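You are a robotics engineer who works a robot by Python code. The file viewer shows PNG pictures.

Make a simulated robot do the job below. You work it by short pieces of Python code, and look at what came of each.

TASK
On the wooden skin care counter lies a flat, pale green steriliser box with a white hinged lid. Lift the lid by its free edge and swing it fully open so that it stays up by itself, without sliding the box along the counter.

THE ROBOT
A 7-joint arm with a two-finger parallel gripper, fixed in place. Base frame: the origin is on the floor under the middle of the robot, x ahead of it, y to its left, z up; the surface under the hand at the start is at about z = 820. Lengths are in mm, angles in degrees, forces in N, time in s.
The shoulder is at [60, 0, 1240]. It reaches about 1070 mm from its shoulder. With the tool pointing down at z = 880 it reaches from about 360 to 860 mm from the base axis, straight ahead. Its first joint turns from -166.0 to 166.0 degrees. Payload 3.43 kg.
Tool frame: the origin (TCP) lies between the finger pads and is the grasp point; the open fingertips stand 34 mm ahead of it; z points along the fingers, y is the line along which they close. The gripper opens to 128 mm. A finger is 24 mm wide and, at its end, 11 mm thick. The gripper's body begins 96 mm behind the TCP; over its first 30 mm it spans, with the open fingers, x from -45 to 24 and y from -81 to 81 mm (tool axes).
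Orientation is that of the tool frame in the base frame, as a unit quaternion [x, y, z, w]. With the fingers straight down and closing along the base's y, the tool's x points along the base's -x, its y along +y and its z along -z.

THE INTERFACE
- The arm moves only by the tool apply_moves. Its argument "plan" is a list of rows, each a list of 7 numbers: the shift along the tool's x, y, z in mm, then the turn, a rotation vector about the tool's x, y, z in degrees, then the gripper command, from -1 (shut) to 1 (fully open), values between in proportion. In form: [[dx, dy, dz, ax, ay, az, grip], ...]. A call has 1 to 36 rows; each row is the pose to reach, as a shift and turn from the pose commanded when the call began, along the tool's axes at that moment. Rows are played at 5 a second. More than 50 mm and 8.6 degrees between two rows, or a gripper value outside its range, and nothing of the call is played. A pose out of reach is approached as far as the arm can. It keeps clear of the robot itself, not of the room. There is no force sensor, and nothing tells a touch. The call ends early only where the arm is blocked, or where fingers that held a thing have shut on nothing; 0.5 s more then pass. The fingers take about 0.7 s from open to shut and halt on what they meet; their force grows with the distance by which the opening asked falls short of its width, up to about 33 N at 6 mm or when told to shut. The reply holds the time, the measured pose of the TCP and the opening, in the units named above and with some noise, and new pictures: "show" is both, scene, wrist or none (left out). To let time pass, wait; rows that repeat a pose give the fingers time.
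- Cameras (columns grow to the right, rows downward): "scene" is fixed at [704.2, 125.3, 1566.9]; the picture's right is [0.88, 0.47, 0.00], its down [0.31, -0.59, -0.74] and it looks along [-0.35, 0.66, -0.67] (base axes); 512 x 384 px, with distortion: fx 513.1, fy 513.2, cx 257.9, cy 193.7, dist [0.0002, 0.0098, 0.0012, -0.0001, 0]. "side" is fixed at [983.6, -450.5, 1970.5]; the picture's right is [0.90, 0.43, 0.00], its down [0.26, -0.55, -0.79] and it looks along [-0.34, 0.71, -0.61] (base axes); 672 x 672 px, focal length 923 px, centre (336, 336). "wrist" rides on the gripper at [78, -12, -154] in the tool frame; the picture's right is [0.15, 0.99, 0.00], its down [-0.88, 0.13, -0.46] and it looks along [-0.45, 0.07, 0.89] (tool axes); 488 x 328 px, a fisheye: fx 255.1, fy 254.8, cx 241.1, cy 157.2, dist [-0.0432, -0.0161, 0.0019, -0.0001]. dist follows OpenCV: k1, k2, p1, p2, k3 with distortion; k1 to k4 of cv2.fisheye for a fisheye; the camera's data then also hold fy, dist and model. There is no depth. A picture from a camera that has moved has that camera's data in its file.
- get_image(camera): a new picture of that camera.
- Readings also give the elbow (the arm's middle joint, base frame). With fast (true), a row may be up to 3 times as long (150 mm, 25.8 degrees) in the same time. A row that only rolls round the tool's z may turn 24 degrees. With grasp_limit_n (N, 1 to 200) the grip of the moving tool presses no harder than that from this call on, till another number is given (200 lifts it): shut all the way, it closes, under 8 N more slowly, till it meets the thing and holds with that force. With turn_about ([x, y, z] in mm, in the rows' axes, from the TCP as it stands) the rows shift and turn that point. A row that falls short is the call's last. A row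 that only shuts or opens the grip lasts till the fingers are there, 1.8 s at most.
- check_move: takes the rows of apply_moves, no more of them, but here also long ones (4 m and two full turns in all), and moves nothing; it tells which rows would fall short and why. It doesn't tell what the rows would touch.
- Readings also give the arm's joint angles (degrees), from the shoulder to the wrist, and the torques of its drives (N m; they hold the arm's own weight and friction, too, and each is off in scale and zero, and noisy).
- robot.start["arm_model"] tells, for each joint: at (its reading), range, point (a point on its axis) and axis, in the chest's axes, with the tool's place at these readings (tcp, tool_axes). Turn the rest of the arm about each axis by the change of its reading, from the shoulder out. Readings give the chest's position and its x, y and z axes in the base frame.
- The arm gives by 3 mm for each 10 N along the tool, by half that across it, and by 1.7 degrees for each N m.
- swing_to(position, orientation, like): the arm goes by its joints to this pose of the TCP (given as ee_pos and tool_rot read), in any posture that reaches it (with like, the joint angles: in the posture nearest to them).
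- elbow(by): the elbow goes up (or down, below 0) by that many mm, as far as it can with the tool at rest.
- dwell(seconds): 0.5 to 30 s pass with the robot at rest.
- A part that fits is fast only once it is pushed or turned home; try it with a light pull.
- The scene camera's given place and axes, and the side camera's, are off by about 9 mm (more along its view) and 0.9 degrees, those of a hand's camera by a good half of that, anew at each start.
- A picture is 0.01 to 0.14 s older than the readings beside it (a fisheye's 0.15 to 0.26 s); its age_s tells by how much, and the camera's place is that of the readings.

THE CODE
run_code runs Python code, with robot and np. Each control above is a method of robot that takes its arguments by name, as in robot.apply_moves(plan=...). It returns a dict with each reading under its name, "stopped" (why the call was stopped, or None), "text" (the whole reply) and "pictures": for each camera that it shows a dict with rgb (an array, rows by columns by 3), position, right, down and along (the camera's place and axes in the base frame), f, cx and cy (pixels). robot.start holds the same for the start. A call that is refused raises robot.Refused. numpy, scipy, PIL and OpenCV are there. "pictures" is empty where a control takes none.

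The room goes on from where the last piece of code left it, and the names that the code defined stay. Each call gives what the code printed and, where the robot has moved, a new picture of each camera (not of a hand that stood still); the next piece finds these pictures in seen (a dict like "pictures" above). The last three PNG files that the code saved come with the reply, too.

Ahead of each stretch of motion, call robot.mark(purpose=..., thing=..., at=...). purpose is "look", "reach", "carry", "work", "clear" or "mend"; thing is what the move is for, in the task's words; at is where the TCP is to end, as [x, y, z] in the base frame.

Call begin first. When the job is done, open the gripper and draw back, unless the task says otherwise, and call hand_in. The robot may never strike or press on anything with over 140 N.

Request:
begin()

```text
The code runs in /workdir/runs/start0.
time: 0.0
ee_pos: [348.5, 435.5, 1236.4]
tool_rot: [-0.001, 1.0, 0.0, 0.001]
finger_gap: 127.9
joint angles: [-5.8, 107.7, -71.5, 102.5, -68.2, 103.3, -66.2]
joint torques: [-1.3, 25.06, 11.94, -1.74, 0.12, 0.01, -0.31]
elbow: [464.9, 81.9, 1383.7]
chest position: [59.2, -0.1, 1240.6]
chest axes: [[1.0, 0.0, 0.0001], [0.0, 1.0, -0.0001], [-0.0001, 0.0001, 1.0]]
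at 0 s; pictures: scene, wrist, side
```

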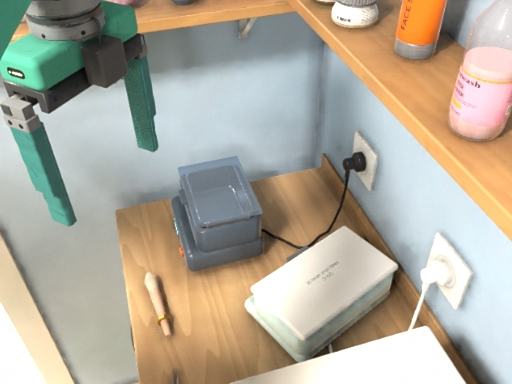

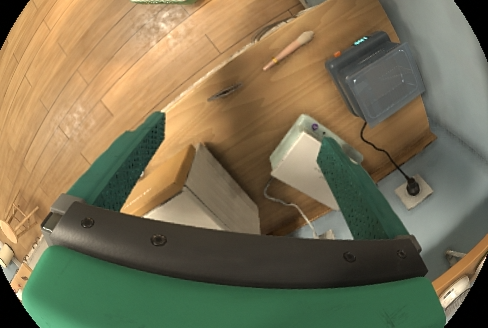

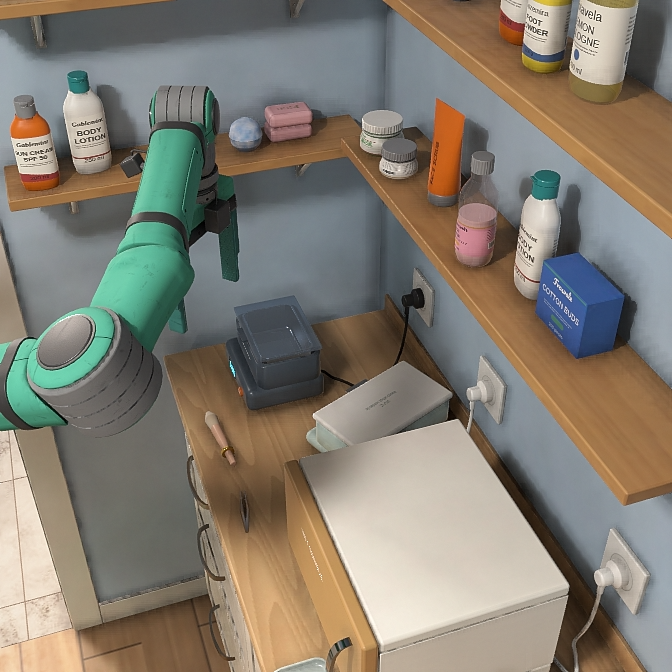

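```python
from PIL import Image
import cv2
S=robot.start
print(S.keys()); print(S['arm_model'])
for k,p in S['pictures'].items():
    print(k,{a:b for a,b in p.items() if a!='rgb'})
def crop(p,box,s,name):
    im=Image.fromarray(p['rgb']).crop(box); im=im.resize((im.width*s,im.height*s),Image.BICUBIC); im.save(name)
P=S['pictures']
crop(P['scene'],(220,200,440,384),5,'a.png')
crop(P['side'],(280,340,480,480),5,'b.png')
crop(P['wrist'],(240,90,400,240),6,'c.png')
```

```text
dict_keys(['stopped', 'text', 'time', 'ee_pos', 'tool_rot', 'finger_gap', 'joint angles', 'joint torques', 'elbow', 'chest position', 'chest axes', 'pictures', 'arm_model'])
{'at': [-5.78, 107.66, -71.5, 102.54, -68.18, 103.26, -66.19], 'range': [[-164.0, 164.0], [-84.0, 124.0], [-147.0, 147.0], [2.0, 147.0], [-164.0, 164.0], [-115.0, 115.0], [-172.0, 172.0]], 'point': [[0.1, -0.1, 100.2], [0.1, -0.1, 0.2], [123.7, 12.4, 39.7], [404.3, 79.5, 144.3], [391.8, 201.4, 187.2], [288.9, 434.8, 247.3], [288.9, 434.8, 177.3]], 'axis': [[-0.0001, 0.0001, -1.0], [0.1008, -0.9949, -0.0001], [0.948, 0.096, 0.3033], [-0.2542, -0.3447, 0.9036], [-0.3926, 0.8906, 0.2293], [-0.915, -0.4034, 0.0], [0.0, 0.0, -1.0]], 'slides': [False, False, False, False, False, False, False], 'tcp': [288.9, 434.8, -3.7], 'tool_axes': [[-1.0, 0.0004, 0.0], [0.0004, 1.0, 0.0], [0.0, 0.0, -1.0]]}
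scene {'position': array([ 704.2,  125.3, 1566.9]), 'right': array([0.8844, 0.4667, 0.    ]), 'down': array([ 0.3135, -0.594 , -0.7409]), 'along': array([-0.3458,  0.6552, -0.6716]), 'f': 513.1, 'cx': 257.9, 'cy': 193.7, 'fy': 513.2, 'dist': array([ 0.0002,  0.0098,  0.0012, -0.0001,  0.    ]), 'model': 'radial', 'age_s': 0.103}
wrist {'position': array([ 270.3,  424.7, 1388.9]), 'right': array([-1.461e-01,  9.893e-01, -9.000e-04]), 'down': array([0.8801, 0.1304, 0.4564]), 'along': array([ 0.4516,  0.0659, -0.8898]), 'f': 255.1, 'cx': 241.1, 'cy': 157.2, 'fy': 254.8, 'dist': array([-0.0432, -0.0161,  0.0019, -0.0001]), 'model': 'fisheye', 'age_s': 0.177}
side {'position': array([ 983.6, -450.5, 1970.5]), 'right': array([0.9019, 0.432 , 0.    ]), 'down': array([ 0.2638, -0.5508, -0.7918]), 'along': array([-0.3421,  0.7141, -0.6107]), 'f': 923.2, 'cx': 336.0, 'cy': 336.0, 'age_s': 0.102}
at 0 s; pictures: a.png, b.png, c.png
```

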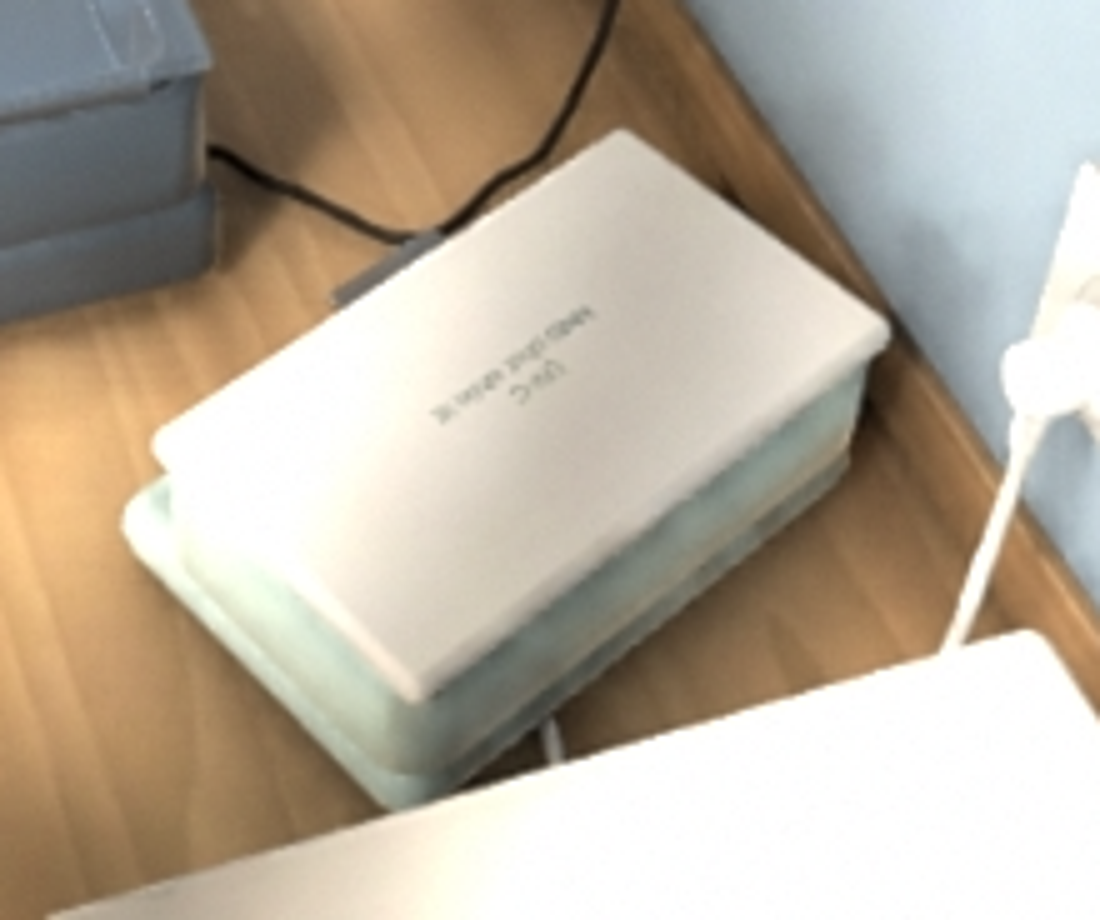

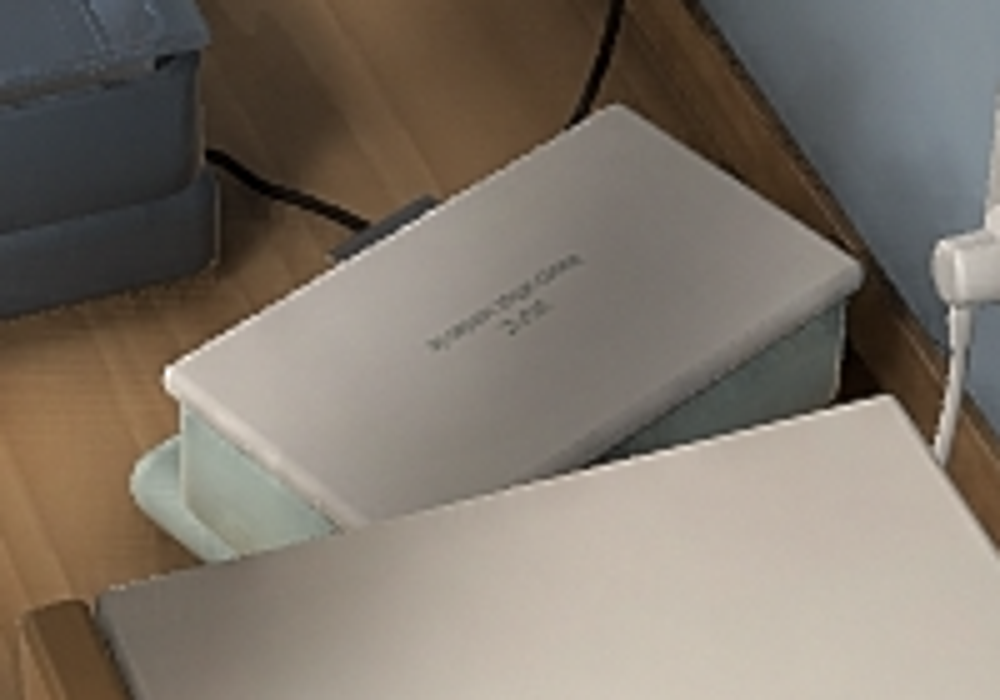

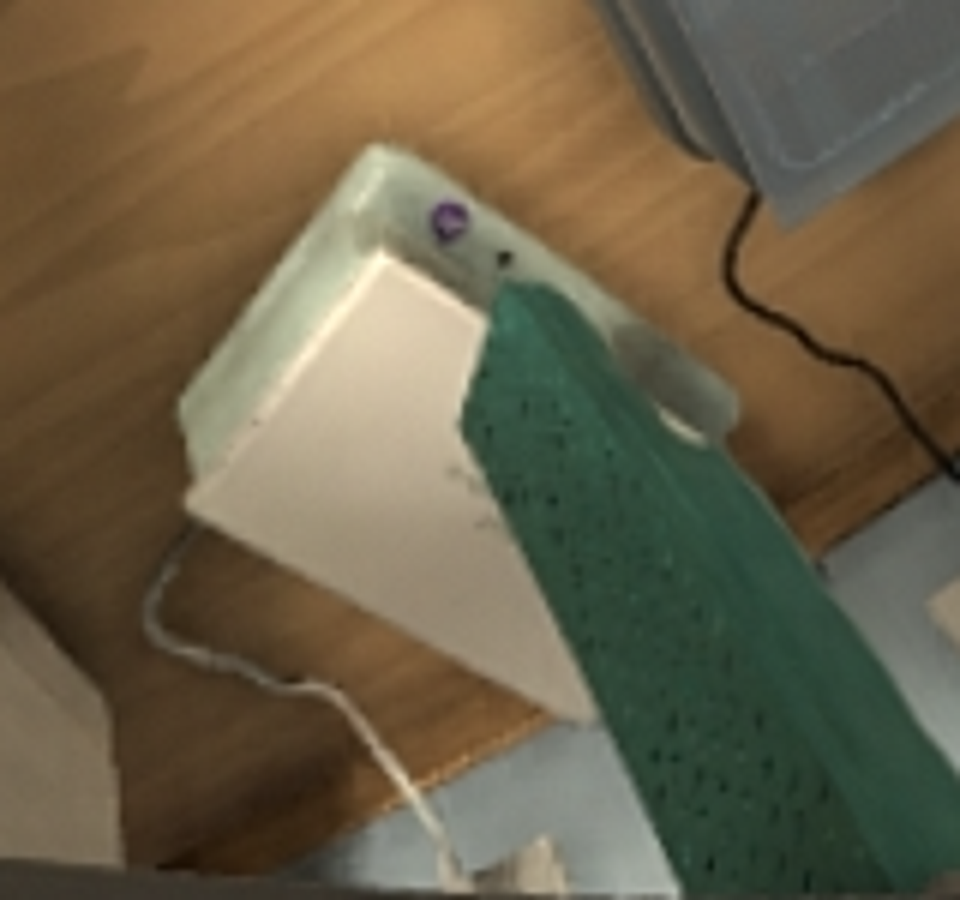

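```python
from scipy.spatial.transform import Rotation as R
from scipy.optimize import least_squares
np.set_printoptions(precision=1,suppress=True)
def K(p): return np.array([[p['f'],0,p['cx']],[0,p.get('fy',p['f']),p['cy']],[0,0,1.]])
def M(p): return np.array([p['right'],p['down'],p['along']])
def ray(p,uv):
    uv=np.array(uv,float).reshape(1,1,2)
    if p.get('model')=='fisheye': n=cv2.fisheye.undistortPoints(uv,K(p),np.array(p['dist'],float))[0,0]
    else: n=cv2.undistortPoints(uv,K(p),np.array(p.get('dist',np.zeros(5)),float))[0,0]
    d=M(p).T@np.array([n[0],n[1],1]); return np.array(p['position'],float),d/np.linalg.norm(d)
def proj(p,X):
    X=np.atleast_2d(np.array(X,float)); c=(X-p['position'])@M(p).T
    if p.get('model')=='fisheye': return cv2.fisheye.projectPoints(c.reshape(-1,1,3),np.zeros(3),np.zeros(3),K(p),np.array(p['dist'],float))[0].reshape(-1,2)
    return cv2.projectPoints(c,np.zeros(3),np.zeros(3),K(p),np.array(p.get('dist',np.zeros(5)),float))[0].reshape(-1,2)
def tri(obs):
    A=np.zeros((3,3));b=np.zeros(3);rs=[ray(p,uv) for p,uv in obs]
    for o,d in rs:
        Q=np.eye(3)-np.outer(d,d);A+=Q;b+=Q@o
    X=np.linalg.solve(A,b)
    return X,np.array([np.linalg.norm(np.cross(X-o,d)) for o,d in rs])
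def onz(p,uv,z):
    o,d=ray(p,uv);return o+d*(z-o[2])/d[2]
sc=lambda x,y:(P['scene'],(220+x/5-.5,200+y/5-.5))
sd=lambda x,y:(P['side'],(280+x/5-.5,340+y/5-.5))
wr=lambda x,y:(P['wrist'],(240+x/6-.5,90+y/6-.5))
for n,o in dict(FL=[sc(152,436),sd(165,372),wr(383,252)],FR=[sc(622,127),sd(617,102)],BR=[sc(890,325),sd(864,265)],BL=[sc(418,685),wr(186,498)],tab1=[sc(331,293),sd(328,251)],tab2=[sc(432,229),sd(425,194)],baseFL=[sc(122,520),sd(130,478),wr(375,147)]).items():
    print(n,*tri(o),[onz(*a,900) for a in o])
Image.fromarray(P['scene']['rgb']).resize((1536,1152),Image.BICUBIC).save('a.png')
Image.fromarray(P['side']['rgb']).resize((1344,1344),Image.BICUBIC).save('b.png')
Image.fromarray(P['wrist']['rgb']).resize((1464,984),Image.BICUBIC).save('c.png')
```

```text
FL [444.2 584.  893.3] [7.9 7.4 2.5] [array([453.6, 572.5, 900. ]), array([442., 587., 900.]), array([439.2, 581.3, 900. ])]
FR [556.6 704.2 972.9] [0.8 0.8] [array([538. , 774.3, 900. ]), array([525.8, 789.5, 900. ])]
BR [655.6 681.7 953.6] [1.1 1.1] [array([650.7, 728.9, 900. ]), array([638.8, 742.9, 900. ])]
BL [561.3 539.1 878. ] [3. 3.] [array([566.8, 529. , 900. ]), array([546.9, 531.6, 900. ])]
tab1 [499.4 599.9 966.5] [2.1 2.1] [array([478.6, 653.9, 900. ]), array([465.5, 668.2, 900. ])]
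tab2 [519.1 632.4 973.8] [1.4 1.4] [array([497.2, 696.6, 900. ]), array([483.6, 711.4, 900. ])]
baseFL [425.4 592.2 826.9] [9.5 8.6 3.6] [array([460.8, 539.5, 900. ]), array([454.9, 535.4, 900. ]), array([402. , 569.5, 900. ])]
at 0 s; pictures: a.png, b.png, c.png
```

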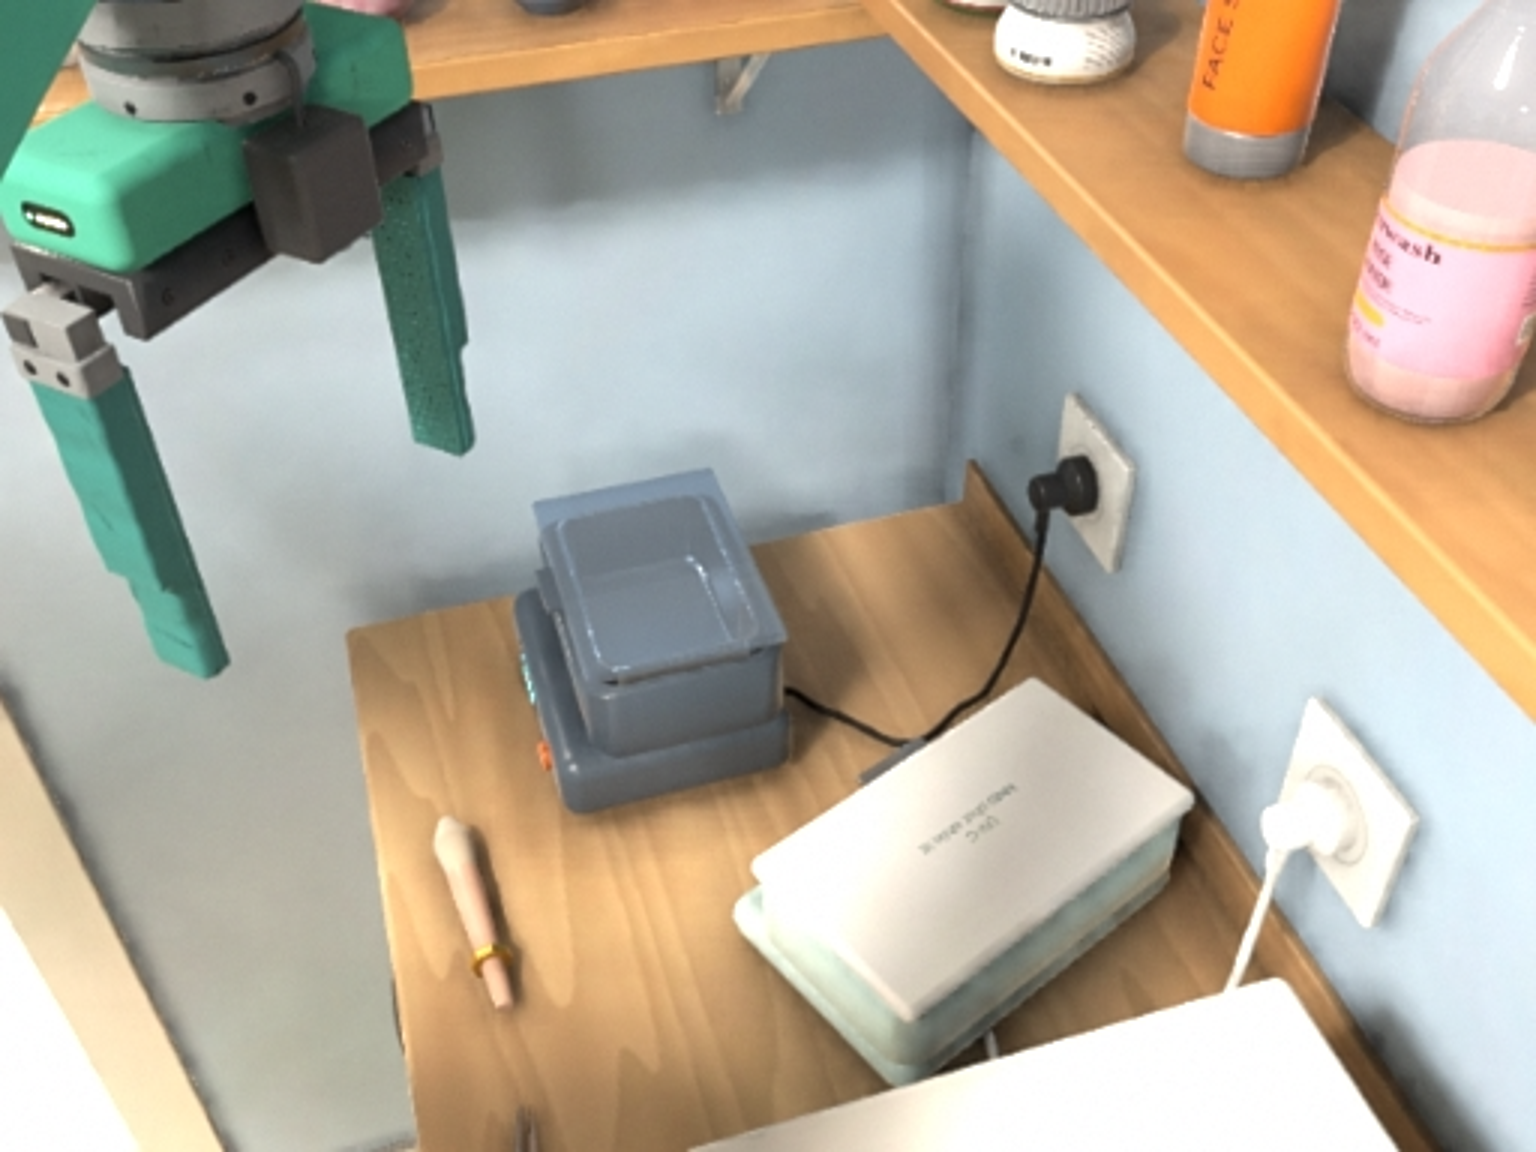

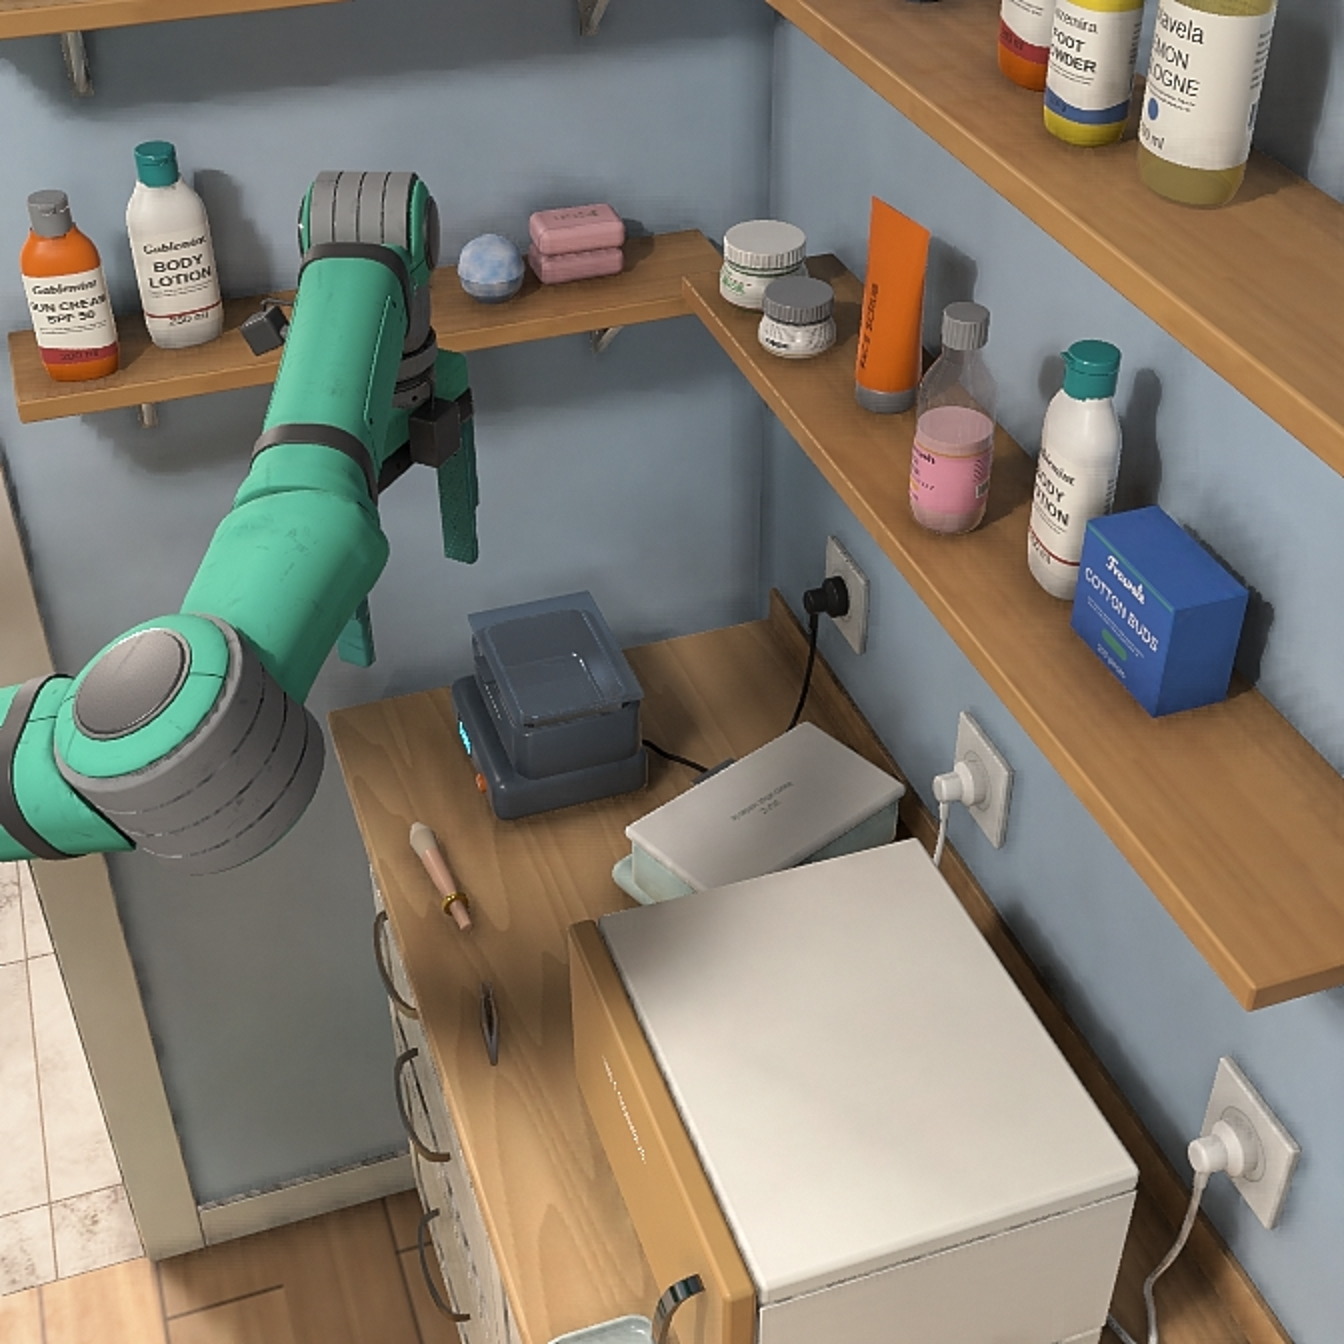

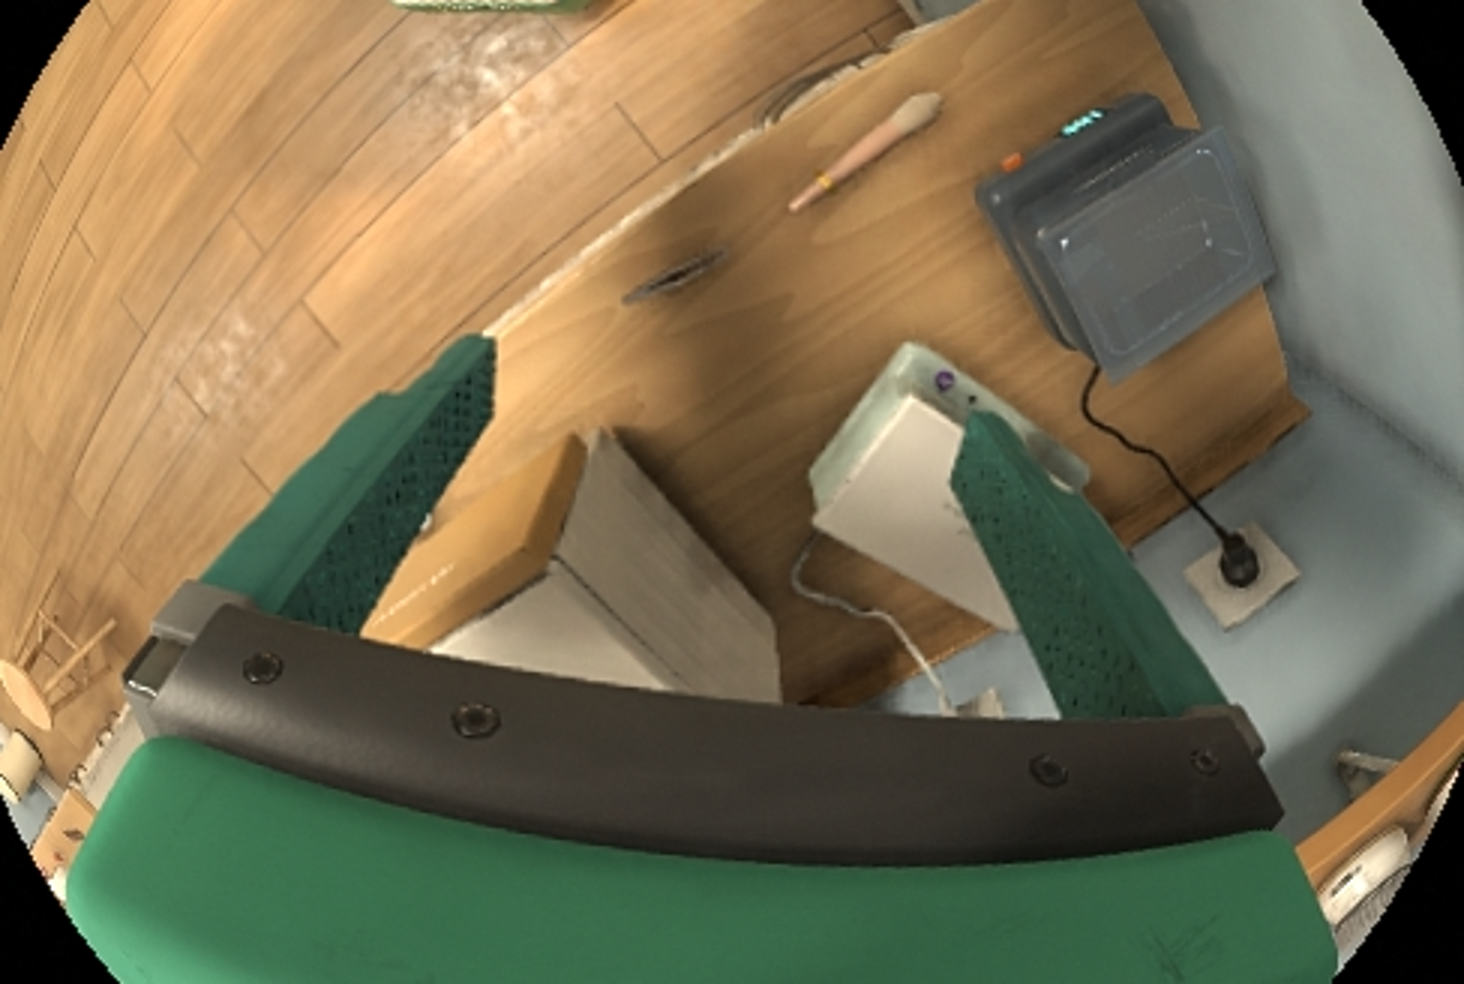

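```python
s3=lambda x,y:('scene',(x/3-.5,y/3-.5)); d2=lambda x,y:('side',(x/2-.5,y/2-.5)); w3=lambda x,y:('w0',(x/3-.5,y/3-.5))
s5=lambda x,y:('scene',sc(x,y)[1]); d5=lambda x,y:('side',sd(x,y)[1]); w6=lambda x,y:('w0',wr(x,y)[1])
OBS=dict(
cc=[s3(347,633),d2(329,714)],
splash=[s3(973,460),d2(776,590),w3(1309,412)],
btip=[s3(503,1004),d2(465,926),w3(792,209)],
bring=[s3(491,962),d2(455,905),w3(825,182)],
bhead=[s3(447,818),d2(418,823),w3(939,98)],
knob=[s3(545,756),d2(481,783),w3(1012,162)],
wBN=[s3(787,639),d2(643,695),w3(1113,383)],
wBF=[s3(711,468),d2(589,591),w3(1277,272)],
wFF=[s3(533,502),d2(468,614),w3(1221,126)],
so1=[s3(1071,393),d2(832,536),w3(1299,573)],
so2=[s3(1134,468),d2(868,581),w3(1229,630)],
so3=[s3(1114,573),d2(861,654),w3(1186,575)],
cabB=[s3(1280,979),d2(917,840)],
cabF=[d2(600,917),w3(555,560)],
tw1=[s3(527,1108),d2(487,987),w3(722,255)],
tw2=[d2(494,1062),w3(624,300)],
FL=[s5(152,436),d5(165,372),w6(383,252)],FR=[s5(622,127),d5(617,102)],BR=[s5(890,325),d5(864,265)],BL=[s5(418,685),w6(186,498)],
tab1=[s5(331,293),d5(328,251)],tab2=[s5(432,229),d5(425,194)],
ftip=[s3(462,455),d2(473,563)],
shelfc=[s3(862,3),d2(684,279)],
wplug=[s3(1278,825),d2(942,788)],
)
CAM={'scene':P['scene'],'side':P['side'],'w0':P['wrist']}
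def adj(p,v):
    q=dict(p);m=M(p); u,_,vt=np.linalg.svd(m); m=u@vt
    q['position']=p['position']+m.T@v[:3]
    m2=R.from_rotvec(np.radians(v[3:6])).as_matrix()@m
    q['right'],q['down'],q['along']=m2;return q
def BA(extra=None):
    names=list(OBS)
    X0=np.array([tri([(CAM[c],uv) for c,uv in OBS[n]])[0] for n in names])
    def cams(v): return {c:adj(p,v[0:6] if c=='scene' else v[6:12] if c=='side' else v[12:18]) for c,p in CAM.items()}
    def f(v):
        C=cams(v);X=dict(zip(names,v[18:].reshape(-1,3)));r=[]
        for c in C:
            ns=[(n,uv) for n in names for cc,uv in OBS[n] if cc==c]
            if ns: r+=list((proj(C[c],[X[n] for n,_ in ns])-np.array([uv for _,uv in ns])).ravel()/0.7)
        r+=list(v[:18]/np.array([5,5,8,.55,.55,.55]*2+[3,3,4,.35,.35,.35]))
        r+=[(X['cc'][2]-820)/5,(X['tw2'][2]-X['cc'][2]-2)/2,(X['tw1'][2]-X['cc'][2]-2)/2,(X['btip'][2]-X['cc'][2]-7)/3]
        r+=[(X[n][2]-X['FL'][2])/.7 for n in('FR','BR','BL')]+[(X['tab1'][2]-X['tab2'][2])/.5,(X['cabB'][2]-X['cabF'][2])/1,(X['so1'][2]-X['so2'][2])/1]
        r+=list((X['FL']+X['BR']-X['FR']-X['BL'])[:2]/1.)
        a=X['FR']-X['FL'];b=X['BL']-X['FL'];r+=[a@b/np.linalg.norm(a)/1.]
        r+=list((X['ftip']-np.array([348.5+11,435.5+65,1202.4]))/2.5)
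        if extra: r+=extra(X,C)
        return np.array(r)
    s=least_squares(f,np.r_[np.zeros(18),X0.ravel()],loss='soft_l1')
    return cams(s.x),dict(zip(names,s.x[18:].reshape(-1,3))),s
C,X,s=BA()
print(s.cost,s.x[:18].round(2))
for n in X: print(n,X[n],[np.round(proj(C[c],X[n])[0]-uv,1) for c,uv in OBS[n]])
print(np.linalg.norm(X['FR']-X['FL']),np.linalg.norm(X['BL']-X['FL']))
zs=X['shelfc'][2]
print('shelf',[onz(C['side'],d2(*u)[1],zs) for u in[(684,279),(1253,990),(830,256),(18,402),(10,334)]])
print('cab',[onz(C['side'],d2(*u)[1],X['cabB'][2]) for u in[(917,840),(600,917),(570,925),(762,1298),(1138,1170)]])
```

```text
16.18555852633446 [-4.3 -2.6  4.7 -0.6  0.3 -0.5 -1.9  0.7 -3.2  0.   0.1 -0.1  0.9  2.1
  0.5  0.1 -0.   0.9]
cc [ 56.1 683.8 818.9] [array([-0. ,  0.1]), array([ 0. , -0.1])]
splash [ 386.4 1036.   845.9] [array([0.2, 0.8]), array([-0.4, -0.1]), array([1.1, 0.3])]
btip [334.7 481.5 828.4] [array([-0. , -0.1]), array([0.5, 0.2]), array([-0. , -0.6])]
bring [311.3 502.2 825.6] [array([-0.1, -0. ]), array([0.1, 0. ]), array([-0. , -0.1])]
bhead [229.1 572.8 831.5] [array([ 0.1, -0.2]), array([-0.4,  0.2]), array([0.1, 0.3])]
knob [261.9 633.5 844.7] [array([ 0. , -0.2]), array([0. , 0.1]), array([-0.1, -0. ])]
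wBN [390.3 716.  933.2] [array([-0.1, -0.7]), array([0.3, 0.3]), array([-0.3, -0.2])]
wBF [270.1 838.4 934.8] [array([ 0.3, -0.2]), array([-0.1, -0.1]), array([-0.3, -0.2])]
wFF [185.3 750.9 937.2] [array([ 0.1, -0.2]), array([-0.3,  0.2]), array([0. , 0.1])]
so1 [ 483.3  931.1 1004.4] [array([0.3, 0.3]), array([-0.4, -0.1]), array([0.3, 0.2])]
so2 [ 542.   875.2 1004.4] [array([-0. , -0.4]), array([0.1, 0.2]), array([-0.2, -0.2])]
so3 [542.1 871.3 924. ] [array([-0.1, -0.3]), array([ 0.3, -0.1]), array([-0.7, -0.3])]
cabB [ 707.1  539.8 1029.2] [array([-0.1, -0.1]), array([0.1, 0.1])]
cabF [ 529.4  365.9 1029.1] [array([-0.6,  0.2]), array([0.4, 0.8])]
tw1 [380.5 437.4 820.7] [array([0.2, 1.2]), array([-0.1, -1.4]), array([ 0.1, -0.2])]
tw2 [427.6 367.9 820.2] [array([ 0. , -0.2]), array([-0.2,  0. ])]
FL [439.4 581.7 900.8] [array([0.7, 0. ]), array([-0.2, -0.2]), array([ 0.1, -0.4])]
FR [523.8 783.6 900.8] [array([0. , 0.1]), array([ 0., -0.])]
BR [636.6 736.8 900.8] [array([-0.1, -0.2]), array([-0. ,  0.1])]
BL [552.  535.  900.8] [array([-0.5,  0.5]), array([0.3, 1.3])]
tab1 [463.6 662.6 901. ] [array([-0.1,  0.1]), array([ 0.1, -0.1])]
tab2 [482.1 705.5 901. ] [array([-0.3, -0. ]), array([0.3, 0. ])]
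ftip [ 359.7  500.  1202.1] [array([ 0.2, -0.1]), array([-0.2,  0. ])]
shelfc [ 288.8 1016.7 1191.2] [array([-0.5, -0. ]), array([0.5, 0. ])]
wplug [685.1 678.4 963.7] [array([-0.2,  0.2]), array([ 0.3, -0.2])]
218.79048794548322 121.91170785043951
shelf [array([ 287.9, 1016.5, 1191.2]), array([ 967.7,  333.5, 1191.2]), array([ 395. , 1123.7, 1191.2]), array([-124.5,  557.2, 1191.2]), array([-216.7,  651.5, 1191.2])]
cab [array([ 706.8,  540.1, 1029.2]), array([ 530. ,  366.5, 1029.2]), array([ 514.5,  350.3, 1029.2]), array([ 757.3,  132.6, 1029.2]), array([ 931.4,  315.8, 1029.2])]
at 0 s; pictures: none, as the robot has not moved
```

```python
from scipy.spatial.transform import Slerp
Z=np.array([0,0,1.])
def boxframe(X):
    u=(X['FR']-X['FL'])+(X['BR']-X['BL']);u[2]=0;u/=np.linalg.norm(u);n=np.cross(Z,u)
    return u,n,(X['FL']+X['FR'])/2
u,n,F=boxframe(X);print(u,n,F)
# shelf edge from the wrist view
for z in(1230,1245,1265):
    print(z,[onz(C['w0'],w3(*q)[1],z-20)[:2].sum().round() for q in[(1460,708),(1297,850)]],[onz(C['side'],d2(*q)[1],z)[:2].sum().round() for q in[(684,279),(1253,990),(830,256)]],[onz(C['scene'],s3(*q)[1],z-20)[:2].sum().round() for q in[(1530,714),(900,48)]])
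H=F-122*n-10*Z
def lidaxes(th):
    t=np.radians(th);return n*np.cos(t)+Z*np.sin(t),Z*np.cos(t)-n*np.sin(t)
def toolR(th,b,ps):
    r,w=lidaxes(th);b,ps=np.radians([b,ps])
    z=np.cos(b)*(np.cos(ps)*u-np.sin(ps)*r)-np.sin(b)*w;x=np.cos(ps)*r+np.sin(ps)*u
    return R.from_matrix(np.array([x,np.cross(z,x),z]).T)
def grid(a,b,st=8):
    return np.stack(np.meshgrid(*[np.linspace(p,q,max(2,int(abs(q-p)/st)+1)) for p,q in zip(a,b)]),-1).reshape(-1,3)
def hand(g): return dict(fing=np.r_[grid((-12,g/2,-96),(12,g/2+16,34)),grid((-12,-g/2-16,-96),(12,-g/2,34))],body=np.r_[grid((-45,-85,-175),(35,85,-96)),grid((-70,-25,-175),(-30,25,-115))],cam=grid((40,-40,-185),(103,15,-135)),wrist=grid((-55,-55,-310),(55,55,-175),12))
e1=np.array([.7,.714,0]);e2=np.array([-.714,.7,0])
def bdist(Pn,o,ax,lo,hi):
    q=(Pn-o)@np.array(ax).T;d=np.maximum(np.array(lo)-q,q-np.array(hi));return (np.linalg.norm(np.maximum(d,0),axis=1)+np.minimum(d.max(1),0)).min()
def clear(p,Rm,g):
    out={}
    for k,pts in hand(g).items():
        W=Rm.apply(pts)+p
        for nm,d in dict(heat=min(bdist(W,X['wBN'],(e1,e2,Z),(-125,0,-120),(0,172,3)),bdist(W,X['wBN'],(e1,e2,Z),(-165,-8,-120),(5,180,-65))),cab=bdist(W,X['cabB'],(e1,e2,Z),(-275,-330,-210),(0,0,0)),shelf=bdist(W,np.array([615,615,1240.]),(e1,e2,Z),(0,-500,-15),(150,500,200)),box=min(bdist(W,F,(u,n,Z),(-107,-122,-80),(107,-3,-10)),bdist(W,F,(u,n,Z),(-120,-125,-80),(120,30,-48))),ctr=W[:,2].min()-820).items():
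            if nm not in out or d<out[nm][0]: out[nm]=(round(d),k)
    return out
cmd=[np.array(S['ee_pos'],float),R.from_quat(S['tool_rot'])]
def rows(poses):
    return [list(cmd[1].inv().apply(p-cmd[0]))+list((cmd[1].inv()*r).as_rotvec(degrees=True))+[float(np.clip(g/64-1,-1,1))] for p,r,g in poses]
def go(poses,**k):
    o=robot.apply_moves(plan=[[float(a) for a in r] for r in rows(poses)],show='both',**k);cmd[0],cmd[1]=poses[-1][0].copy(),poses[-1][1];print(o['text']);print('err',np.array(o['ee_pos'])-cmd[0],(cmd[1].inv()*R.from_quat(o['tool_rot'])).as_rotvec(degrees=True));return o
g0=36;R0=toolR(0,14,8)
G=F-11*u+0*n-16*Z-R0.apply([-12,-g0/2,34])
PRE=G-R0.apply([0,0,55])+14*n+8*Z
print(G,PRE,clear(G,R0,g0))
p0=cmd[0].copy();ctrl=PRE-R0.apply([0,0,60])+50*Z
sl=Slerp([0,1],R.concatenate([cmd[1],R0]))
path=[]
for t in np.linspace(0,1,17)[1:]:
    e=0.5*t+0.5*t*t*(3-2*t)
    path.append(((1-e)**2*p0+2*e*(1-e)*ctrl+e*e*PRE,sl(e),128+(g0-128)*min(1,t*1.8)))
for q in path: print(q[0],round(q[2]),clear(*q))
print(robot.check_move(plan=rows(path))['text'])
sw=[]
for th in range(0,116,10):
    r,w=lidaxes(th);Rt=toolR(min(th,100),np.interp(th,[0,40],[14,0]),np.interp(th,[0,10,100],[8,10,55]))
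    p=H+np.interp(th,[0,15,50],[122,122,103])*r-11*u-3*w-Rt.apply([-12,-g0/2,34]);sw.append((p,Rt,g0));print(th,p,clear(p,Rt,g0))
print(robot.check_move(plan=rows(path+sw))['text'])
```

```text
[0.4 0.9 0. ] [-0.9  0.4  0. ] [481.6 682.7 900.8]
1230 [np.float64(1430.0), np.float64(1431.0)] [np.float64(1266.0), np.float64(1263.0), np.float64(1469.0)] [np.float64(1284.0), np.float64(1279.0)]
1245 [np.float64(1369.0), np.float64(1370.0)] [np.float64(1251.0), np.float64(1248.0), np.float64(1450.0)] [np.float64(1265.0), np.float64(1260.0)]
1265 [np.float64(1288.0), np.float64(1288.0)] [np.float64(1231.0), np.float64(1228.0), np.float64(1425.0)] [np.float64(1239.0), np.float64(1235.0)]
[452.4 654.  910.5] [412.2 613.5 931.8] {'heat': (34, 'cam'), 'cab': (152, 'body'), 'shelf': (255, 'body'), 'box': (3, 'fing'), 'ctr': (31, 'body')}
[ 351.   444.8 1218.9] 118 {'heat': (276, 'fing'), 'cab': (217, 'fing'), 'shelf': (218, 'body'), 'box': (314, 'fing'), 'ctr': (361, 'fing')}
[ 354.2  456.4 1197.3] 107 {'heat': (257, 'fing'), 'cab': (202, 'fing'), 'shelf': (213, 'body'), 'box': (295, 'fing'), 'ctr': (336, 'fing')}
[ 357.9  469.8 1172.7] 97 {'heat': (236, 'fing'), 'cab': (189, 'fing'), 'shelf': (207, 'body'), 'box': (273, 'fing'), 'ctr': (307, 'fing')}
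[ 362.1  484.3 1146.1] 87 {'heat': (214, 'fing'), 'cab': (183, 'fing'), 'shelf': (202, 'body'), 'box': (248, 'fing'), 'ctr': (277, 'fing')}
[ 366.7  499.4 1118.7] 76 {'heat': (191, 'fing'), 'cab': (184, 'fing'), 'shelf': (198, 'body'), 'box': (221, 'fing'), 'ctr': (247, 'fing')}
[ 371.5  514.7 1091.4] 66 {'heat': (167, 'fing'), 'cab': (175, 'body'), 'shelf': (195, 'body'), 'box': (188, 'fing'), 'ctr': (218, 'fing')}
[ 376.4  529.7 1065. ] 56 {'heat': (145, 'fing'), 'cab': (157, 'body'), 'shelf': (195, 'body'), 'box': (155, 'fing'), 'ctr': (192, 'fing')}
[ 381.4  544.  1040.2] 45 {'heat': (123, 'fing'), 'cab': (148, 'body'), 'shelf': (199, 'body'), 'box': (123, 'fing'), 'ctr': (169, 'fing')}
[ 386.4  557.4 1017.6] 36 {'heat': (105, 'fing'), 'cab': (148, 'body'), 'shelf': (206, 'body'), 'box': (95, 'fing'), 'ctr': (149, 'fing')}
[391.2 569.6 997.4] 36 {'heat': (92, 'fing'), 'cab': (146, 'body'), 'shelf': (216, 'body'), 'box': (71, 'fing'), 'ctr': (129, 'fing')}
[395.7 580.5 979.9] 36 {'heat': (83, 'fing'), 'cab': (142, 'body'), 'shelf': (227, 'body'), 'box': (52, 'fing'), 'ctr': (112, 'fing')}
[400.  590.  965.3] 36 {'heat': (76, 'fing'), 'cab': (142, 'body'), 'shelf': (238, 'body'), 'box': (40, 'fing'), 'ctr': (98, 'fing')}
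[403.8 598.  953.3] 36 {'heat': (72, 'fing'), 'cab': (146, 'body'), 'shelf': (250, 'body'), 'box': (32, 'fing'), 'ctr': (88, 'fing')}
[407.2 604.6 943.9] 36 {'heat': (69, 'fing'), 'cab': (150, 'body'), 'shelf': (260, 'body'), 'box': (28, 'fing'), 'ctr': (76, 'body')}
[410.  609.7 936.8] 36 {'heat': (68, 'fing'), 'cab': (153, 'body'), 'shelf': (269, 'body'), 'box': (26, 'fing'), 'ctr': (63, 'body')}
[412.2 613.5 931.8] 36 {'heat': (66, 'fing'), 'cab': (156, 'body'), 'shelf': (276, 'body'), 'box': (25, 'fing'), 'ctr': (53, 'body')}
would fall short: row 12, 13, 14, 15, 16 (row 12: joint 5 at its end (1 is at the shoulder); short by 6.0 mm and 2.0 degrees; another posture of the arm reaches the last pose)
0 [452.4 654.  913.5] {'heat': (35, 'cam'), 'cab': (152, 'body'), 'shelf': (252, 'body'), 'box': (3, 'fing'), 'ctr': (34, 'body')}
10 [456.2 651.4 935.5] {'heat': (39, 'cam'), 'cab': (144, 'wrist'), 'shelf': (244, 'body'), 'box': (6, 'fing'), 'ctr': (46, 'body')}
20 [464.8 648.1 956.2] {'heat': (51, 'cam'), 'cab': (143, 'wrist'), 'shelf': (223, 'body'), 'box': (23, 'fing'), 'ctr': (62, 'body')}
30 [478.5 643.  973.8] {'heat': (54, 'body'), 'cab': (141, 'wrist'), 'shelf': (204, 'body'), 'box': (41, 'fing'), 'ctr': (81, 'body')}
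40 [494.4 637.5 988.2] {'heat': (63, 'body'), 'cab': (132, 'body'), 'shelf': (185, 'body'), 'box': (55, 'fing'), 'ctr': (103, 'body')}
50 [ 514.1  631.7 1000.3] {'heat': (95, 'body'), 'cab': (113, 'body'), 'shelf': (159, 'body'), 'box': (67, 'fing'), 'ctr': (133, 'body')}
60 [ 532.7  626.6 1012.9] {'heat': (129, 'body'), 'cab': (96, 'body'), 'shelf': (134, 'body'), 'box': (80, 'fing'), 'ctr': (151, 'fing')}
70 [ 553.5  620.8 1021.9] {'heat': (161, 'body'), 'cab': (79, 'body'), 'shelf': (99, 'cam'), 'box': (90, 'fing'), 'ctr': (161, 'fing')}
80 [ 575.8  614.4 1026.9] {'heat': (190, 'fing'), 'cab': (61, 'body'), 'shelf': (62, 'cam'), 'box': (98, 'fing'), 'ctr': (169, 'fing')}
90 [ 598.8  607.9 1027.6] {'heat': (208, 'fing'), 'cab': (44, 'body'), 'shelf': (32, 'cam'), 'box': (103, 'fing'), 'ctr': (174, 'fing')}
100 [ 621.8  601.6 1023.8] {'heat': (226, 'fing'), 'cab': (32, 'body'), 'shelf': (4, 'cam'), 'box': (103, 'fing'), 'ctr': (164, 'fing')}
110 [ 638.   594.8 1019.7] {'heat': (242, 'fing'), 'cab': (28, 'body'), 'shelf': (0, 'cam'), 'box': (102, 'fing'), 'ctr': (160, 'fing')}
would fall short: row 12, 13, 14, 15, 16, 17, 18, 19, 20, 21, 22, 23 (row 12: joint 5 at its end (1 is at the shoulder); short by 6.0 mm and 2.0 degrees; another posture of the arm reaches the last pose)
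at 0 s; pictures: scene, wrist, side
```

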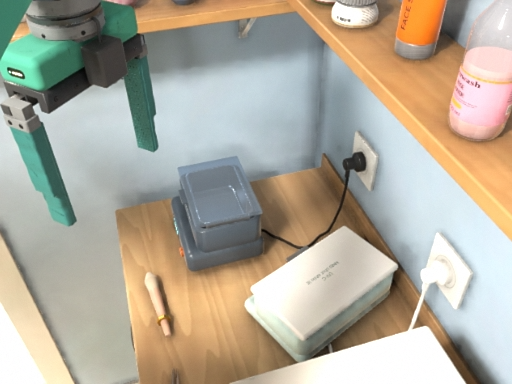

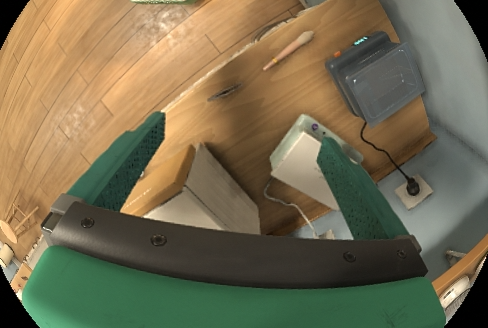

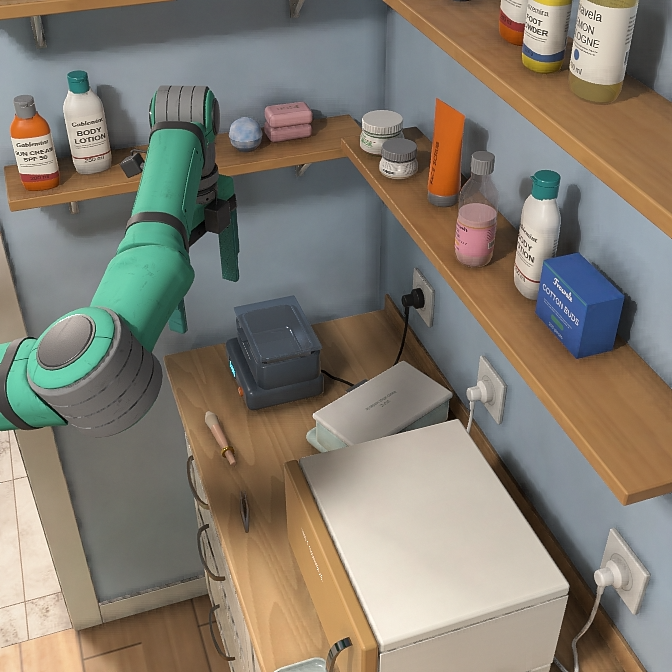

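```python
AM=S['arm_model'];q0=np.array(AM['at']);CH=np.array(S['chest position']);RG=np.array(AM['range'])
def fk(q):
    Rm=np.eye(3);t=np.zeros(3);pts=[]
    for i in range(7):
        a=np.array(AM['axis'][i]);p=np.array(AM['point'][i]);pts.append(Rm@p+t+CH)
        Ri=R.from_rotvec(a/np.linalg.norm(a)*np.radians(q[i]-q0[i])).as_matrix()
        t=t+Rm@(p-Ri@p);Rm=Rm@Ri
    return Rm@AM['tcp']+t+CH,R.from_matrix(Rm@np.array(AM['tool_axes']).T),np.array(pts)
def ik(p,Rt,qs,ez=None):
    def f(q):
        a,b,pts=fk(q);return np.r_[a-p,(b.inv()*Rt).as_rotvec(degrees=True)*5,(q-qs)*0.02,0 if ez is None else (pts[3,2]-ez)*.3]
    s=least_squares(f,np.clip(qs,RG[:,0]+1,RG[:,1]-1),bounds=(RG[:,0],RG[:,1]));return s.x,np.linalg.norm(s.fun[:6])
for ez in(1050,1100,1150,1200,1250,1300,1350):
    for sg in(1,-1):
        qs=q0.copy()
        if sg<0: qs[4:]=[0,-40,-100]
        else: qs[4:]=[-150,40,60]
        q,e=ik(PRE,R0,qs,ez);print(ez,sg,q,round(e,1),fk(q)[2][3],fk(q)[2][5])
q=q0.copy()
for p,r,g in path:
    q,e=ik(p,r,q);print(q,round(e,1),fk(q)[2][3])
```

```text
1050 1 [   4.2   44.9  -82.9  111.2 -164.    48.5  -53.8] 74.1 [371.6  17.4 936.4] [ 359.8  390.3 1040.8]
1050 -1 [  -4.9   71.3 -112.4  111.7  -17.8  -62.3 -172. ] 6.2 [ 461.2   72.3 1086.7] [287.  403.4 986. ]
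1100 1 [   1.4   61.4  -92.2  111.7 -164.    52.4  -33.2] 83.8 [ 440.9   30.9 1031.2] [ 351.2  406.1 1068.4]
1100 -1 [  -5.5   73.2 -112.9  112.1  -15.9  -62.7 -171.7] 0.0 [ 465.2   76.8 1100.1] [287.8 404.2 992.5]
1150 1 [  -3.8   75.4 -100.5  112.  -164.    56.8  -14.5] 88.5 [ 474.4   67.1 1124.1] [ 330.4  424.7 1084.8]
1150 -1 [  -9.2   80.5 -118.5  112.1  -15.1  -65.1 -162. ] 0.0 [ 473.6  102.7 1150. ] [287.9 404.2 992.5]
1200 1 [ -41.5  108.8 -147.   110.  -164.    74.2   54. ] 70.0 [ 360.8  296.3 1349. ] [ 234.8  458.1 1020.2]
1200 -1 [ -13.6   87.7 -124.7  112.1  -13.7  -67.5 -152.1] 0.0 [ 472.6  134.  1200. ] [287.9 404.2 992.5]
1250 1 [ -41.2  109.6 -147.   110.6 -164.    73.4   54. ] 69.2 [ 361.2  293.8 1354.4] [ 236.9  456.5 1025.4]
1250 -1 [ -19.2   94.8 -132.   112.1  -11.9  -69.7 -141.6] 0.0 [ 460.4  171.6 1250. ] [287.9 404.2 992.5]
1300 1 [ -41.   110.3 -147.   111.1 -164.    72.6   54.1] 68.6 [ 361.4  291.4 1359.8] [ 238.9  454.9 1030.5]
1300 -1 [ -26.9  102.  -141.5  112.1   -9.3  -71.9 -129.4] 0.0 [ 432.7  217.9 1299.9] [287.9 404.2 992.5]
1350 1 [ -40.7  111.1 -147.   111.6 -164.    71.7   54.1] 68.3 [ 361.6  288.9 1365.2] [ 240.9  453.3 1035.7]
1350 -1 [ -31.6  105.8 -147.   112.4   -7.2  -72.3 -123. ] 3.0 [ 411.6  242.8 1326.3] [288.  404.4 996.5]
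[ -5.4 106.2 -72.4 104.4 -71.5 100.2 -65. ] 0.0 [ 467.7   77.3 1373.8]
[ -4.8 104.3 -73.5 106.7 -75.6  96.4 -63.1] 0.0 [ 472.7   73.8 1359.5]
[ -4.2 102.1 -74.9 109.3 -80.9  92.  -60.6] 0.0 [ 478.    69.8 1342.2]
[ -3.5  99.6 -76.8 112.1 -87.2  87.4 -57.6] 0.0 [ 483.    65.6 1322.1]
[ -2.9  96.7 -79.1 114.8 -94.8  82.9 -53.9] 0.0 [ 487.4   61.6 1299.1]
[  -2.4   93.5  -81.8  117.2 -103.6   78.7  -49.7] 0.0 [ 490.7   57.9 1272.9]
[  -1.9   89.8  -84.6  119.2 -113.5   75.2  -45.2] 0.0 [ 492.2   54.8 1243.1]
[  -1.6   85.6  -87.5  120.5 -124.3   72.4  -40.8] 0.0 [ 491.5   52.1 1209.5]
[  -1.2   81.   -90.2  121.2 -135.5   70.2  -36.7] 0.0 [ 487.6   49.4 1173. ]
[  -0.8   76.2  -92.7  121.1 -146.5   68.3  -33.3] 0.0 [ 480.2   46.4 1135.2]
[  -0.4   71.3  -94.8  120.4 -157.2   66.3  -30.3] 0.0 [ 469.5   43.3 1098.2]
[  -0.4   69.4  -96.9  118.8 -164.    63.5  -26.3] 8.5 [ 464.1   42.8 1083.6]
[   1.6   50.8  -84.7  116.5 -164.    62.1  -47.9] 32.4 [399.6  30.5 969.3]
[-120.9   53.9  100.4  114.6 -164.    61.  -164.9] 30.6 [-84.5 317.7 978.5]
[-120.    60.4  104.4  113.2 -164.    58.6 -172. ] 13.5 [ -93.2  342.5 1017.6]
[-119.9   61.1  104.5  112.1 -164.    56.4 -172. ] 0.2 [ -94.   344.9 1021.9]
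at 0 s; pictures: none, as the robot has not moved
```

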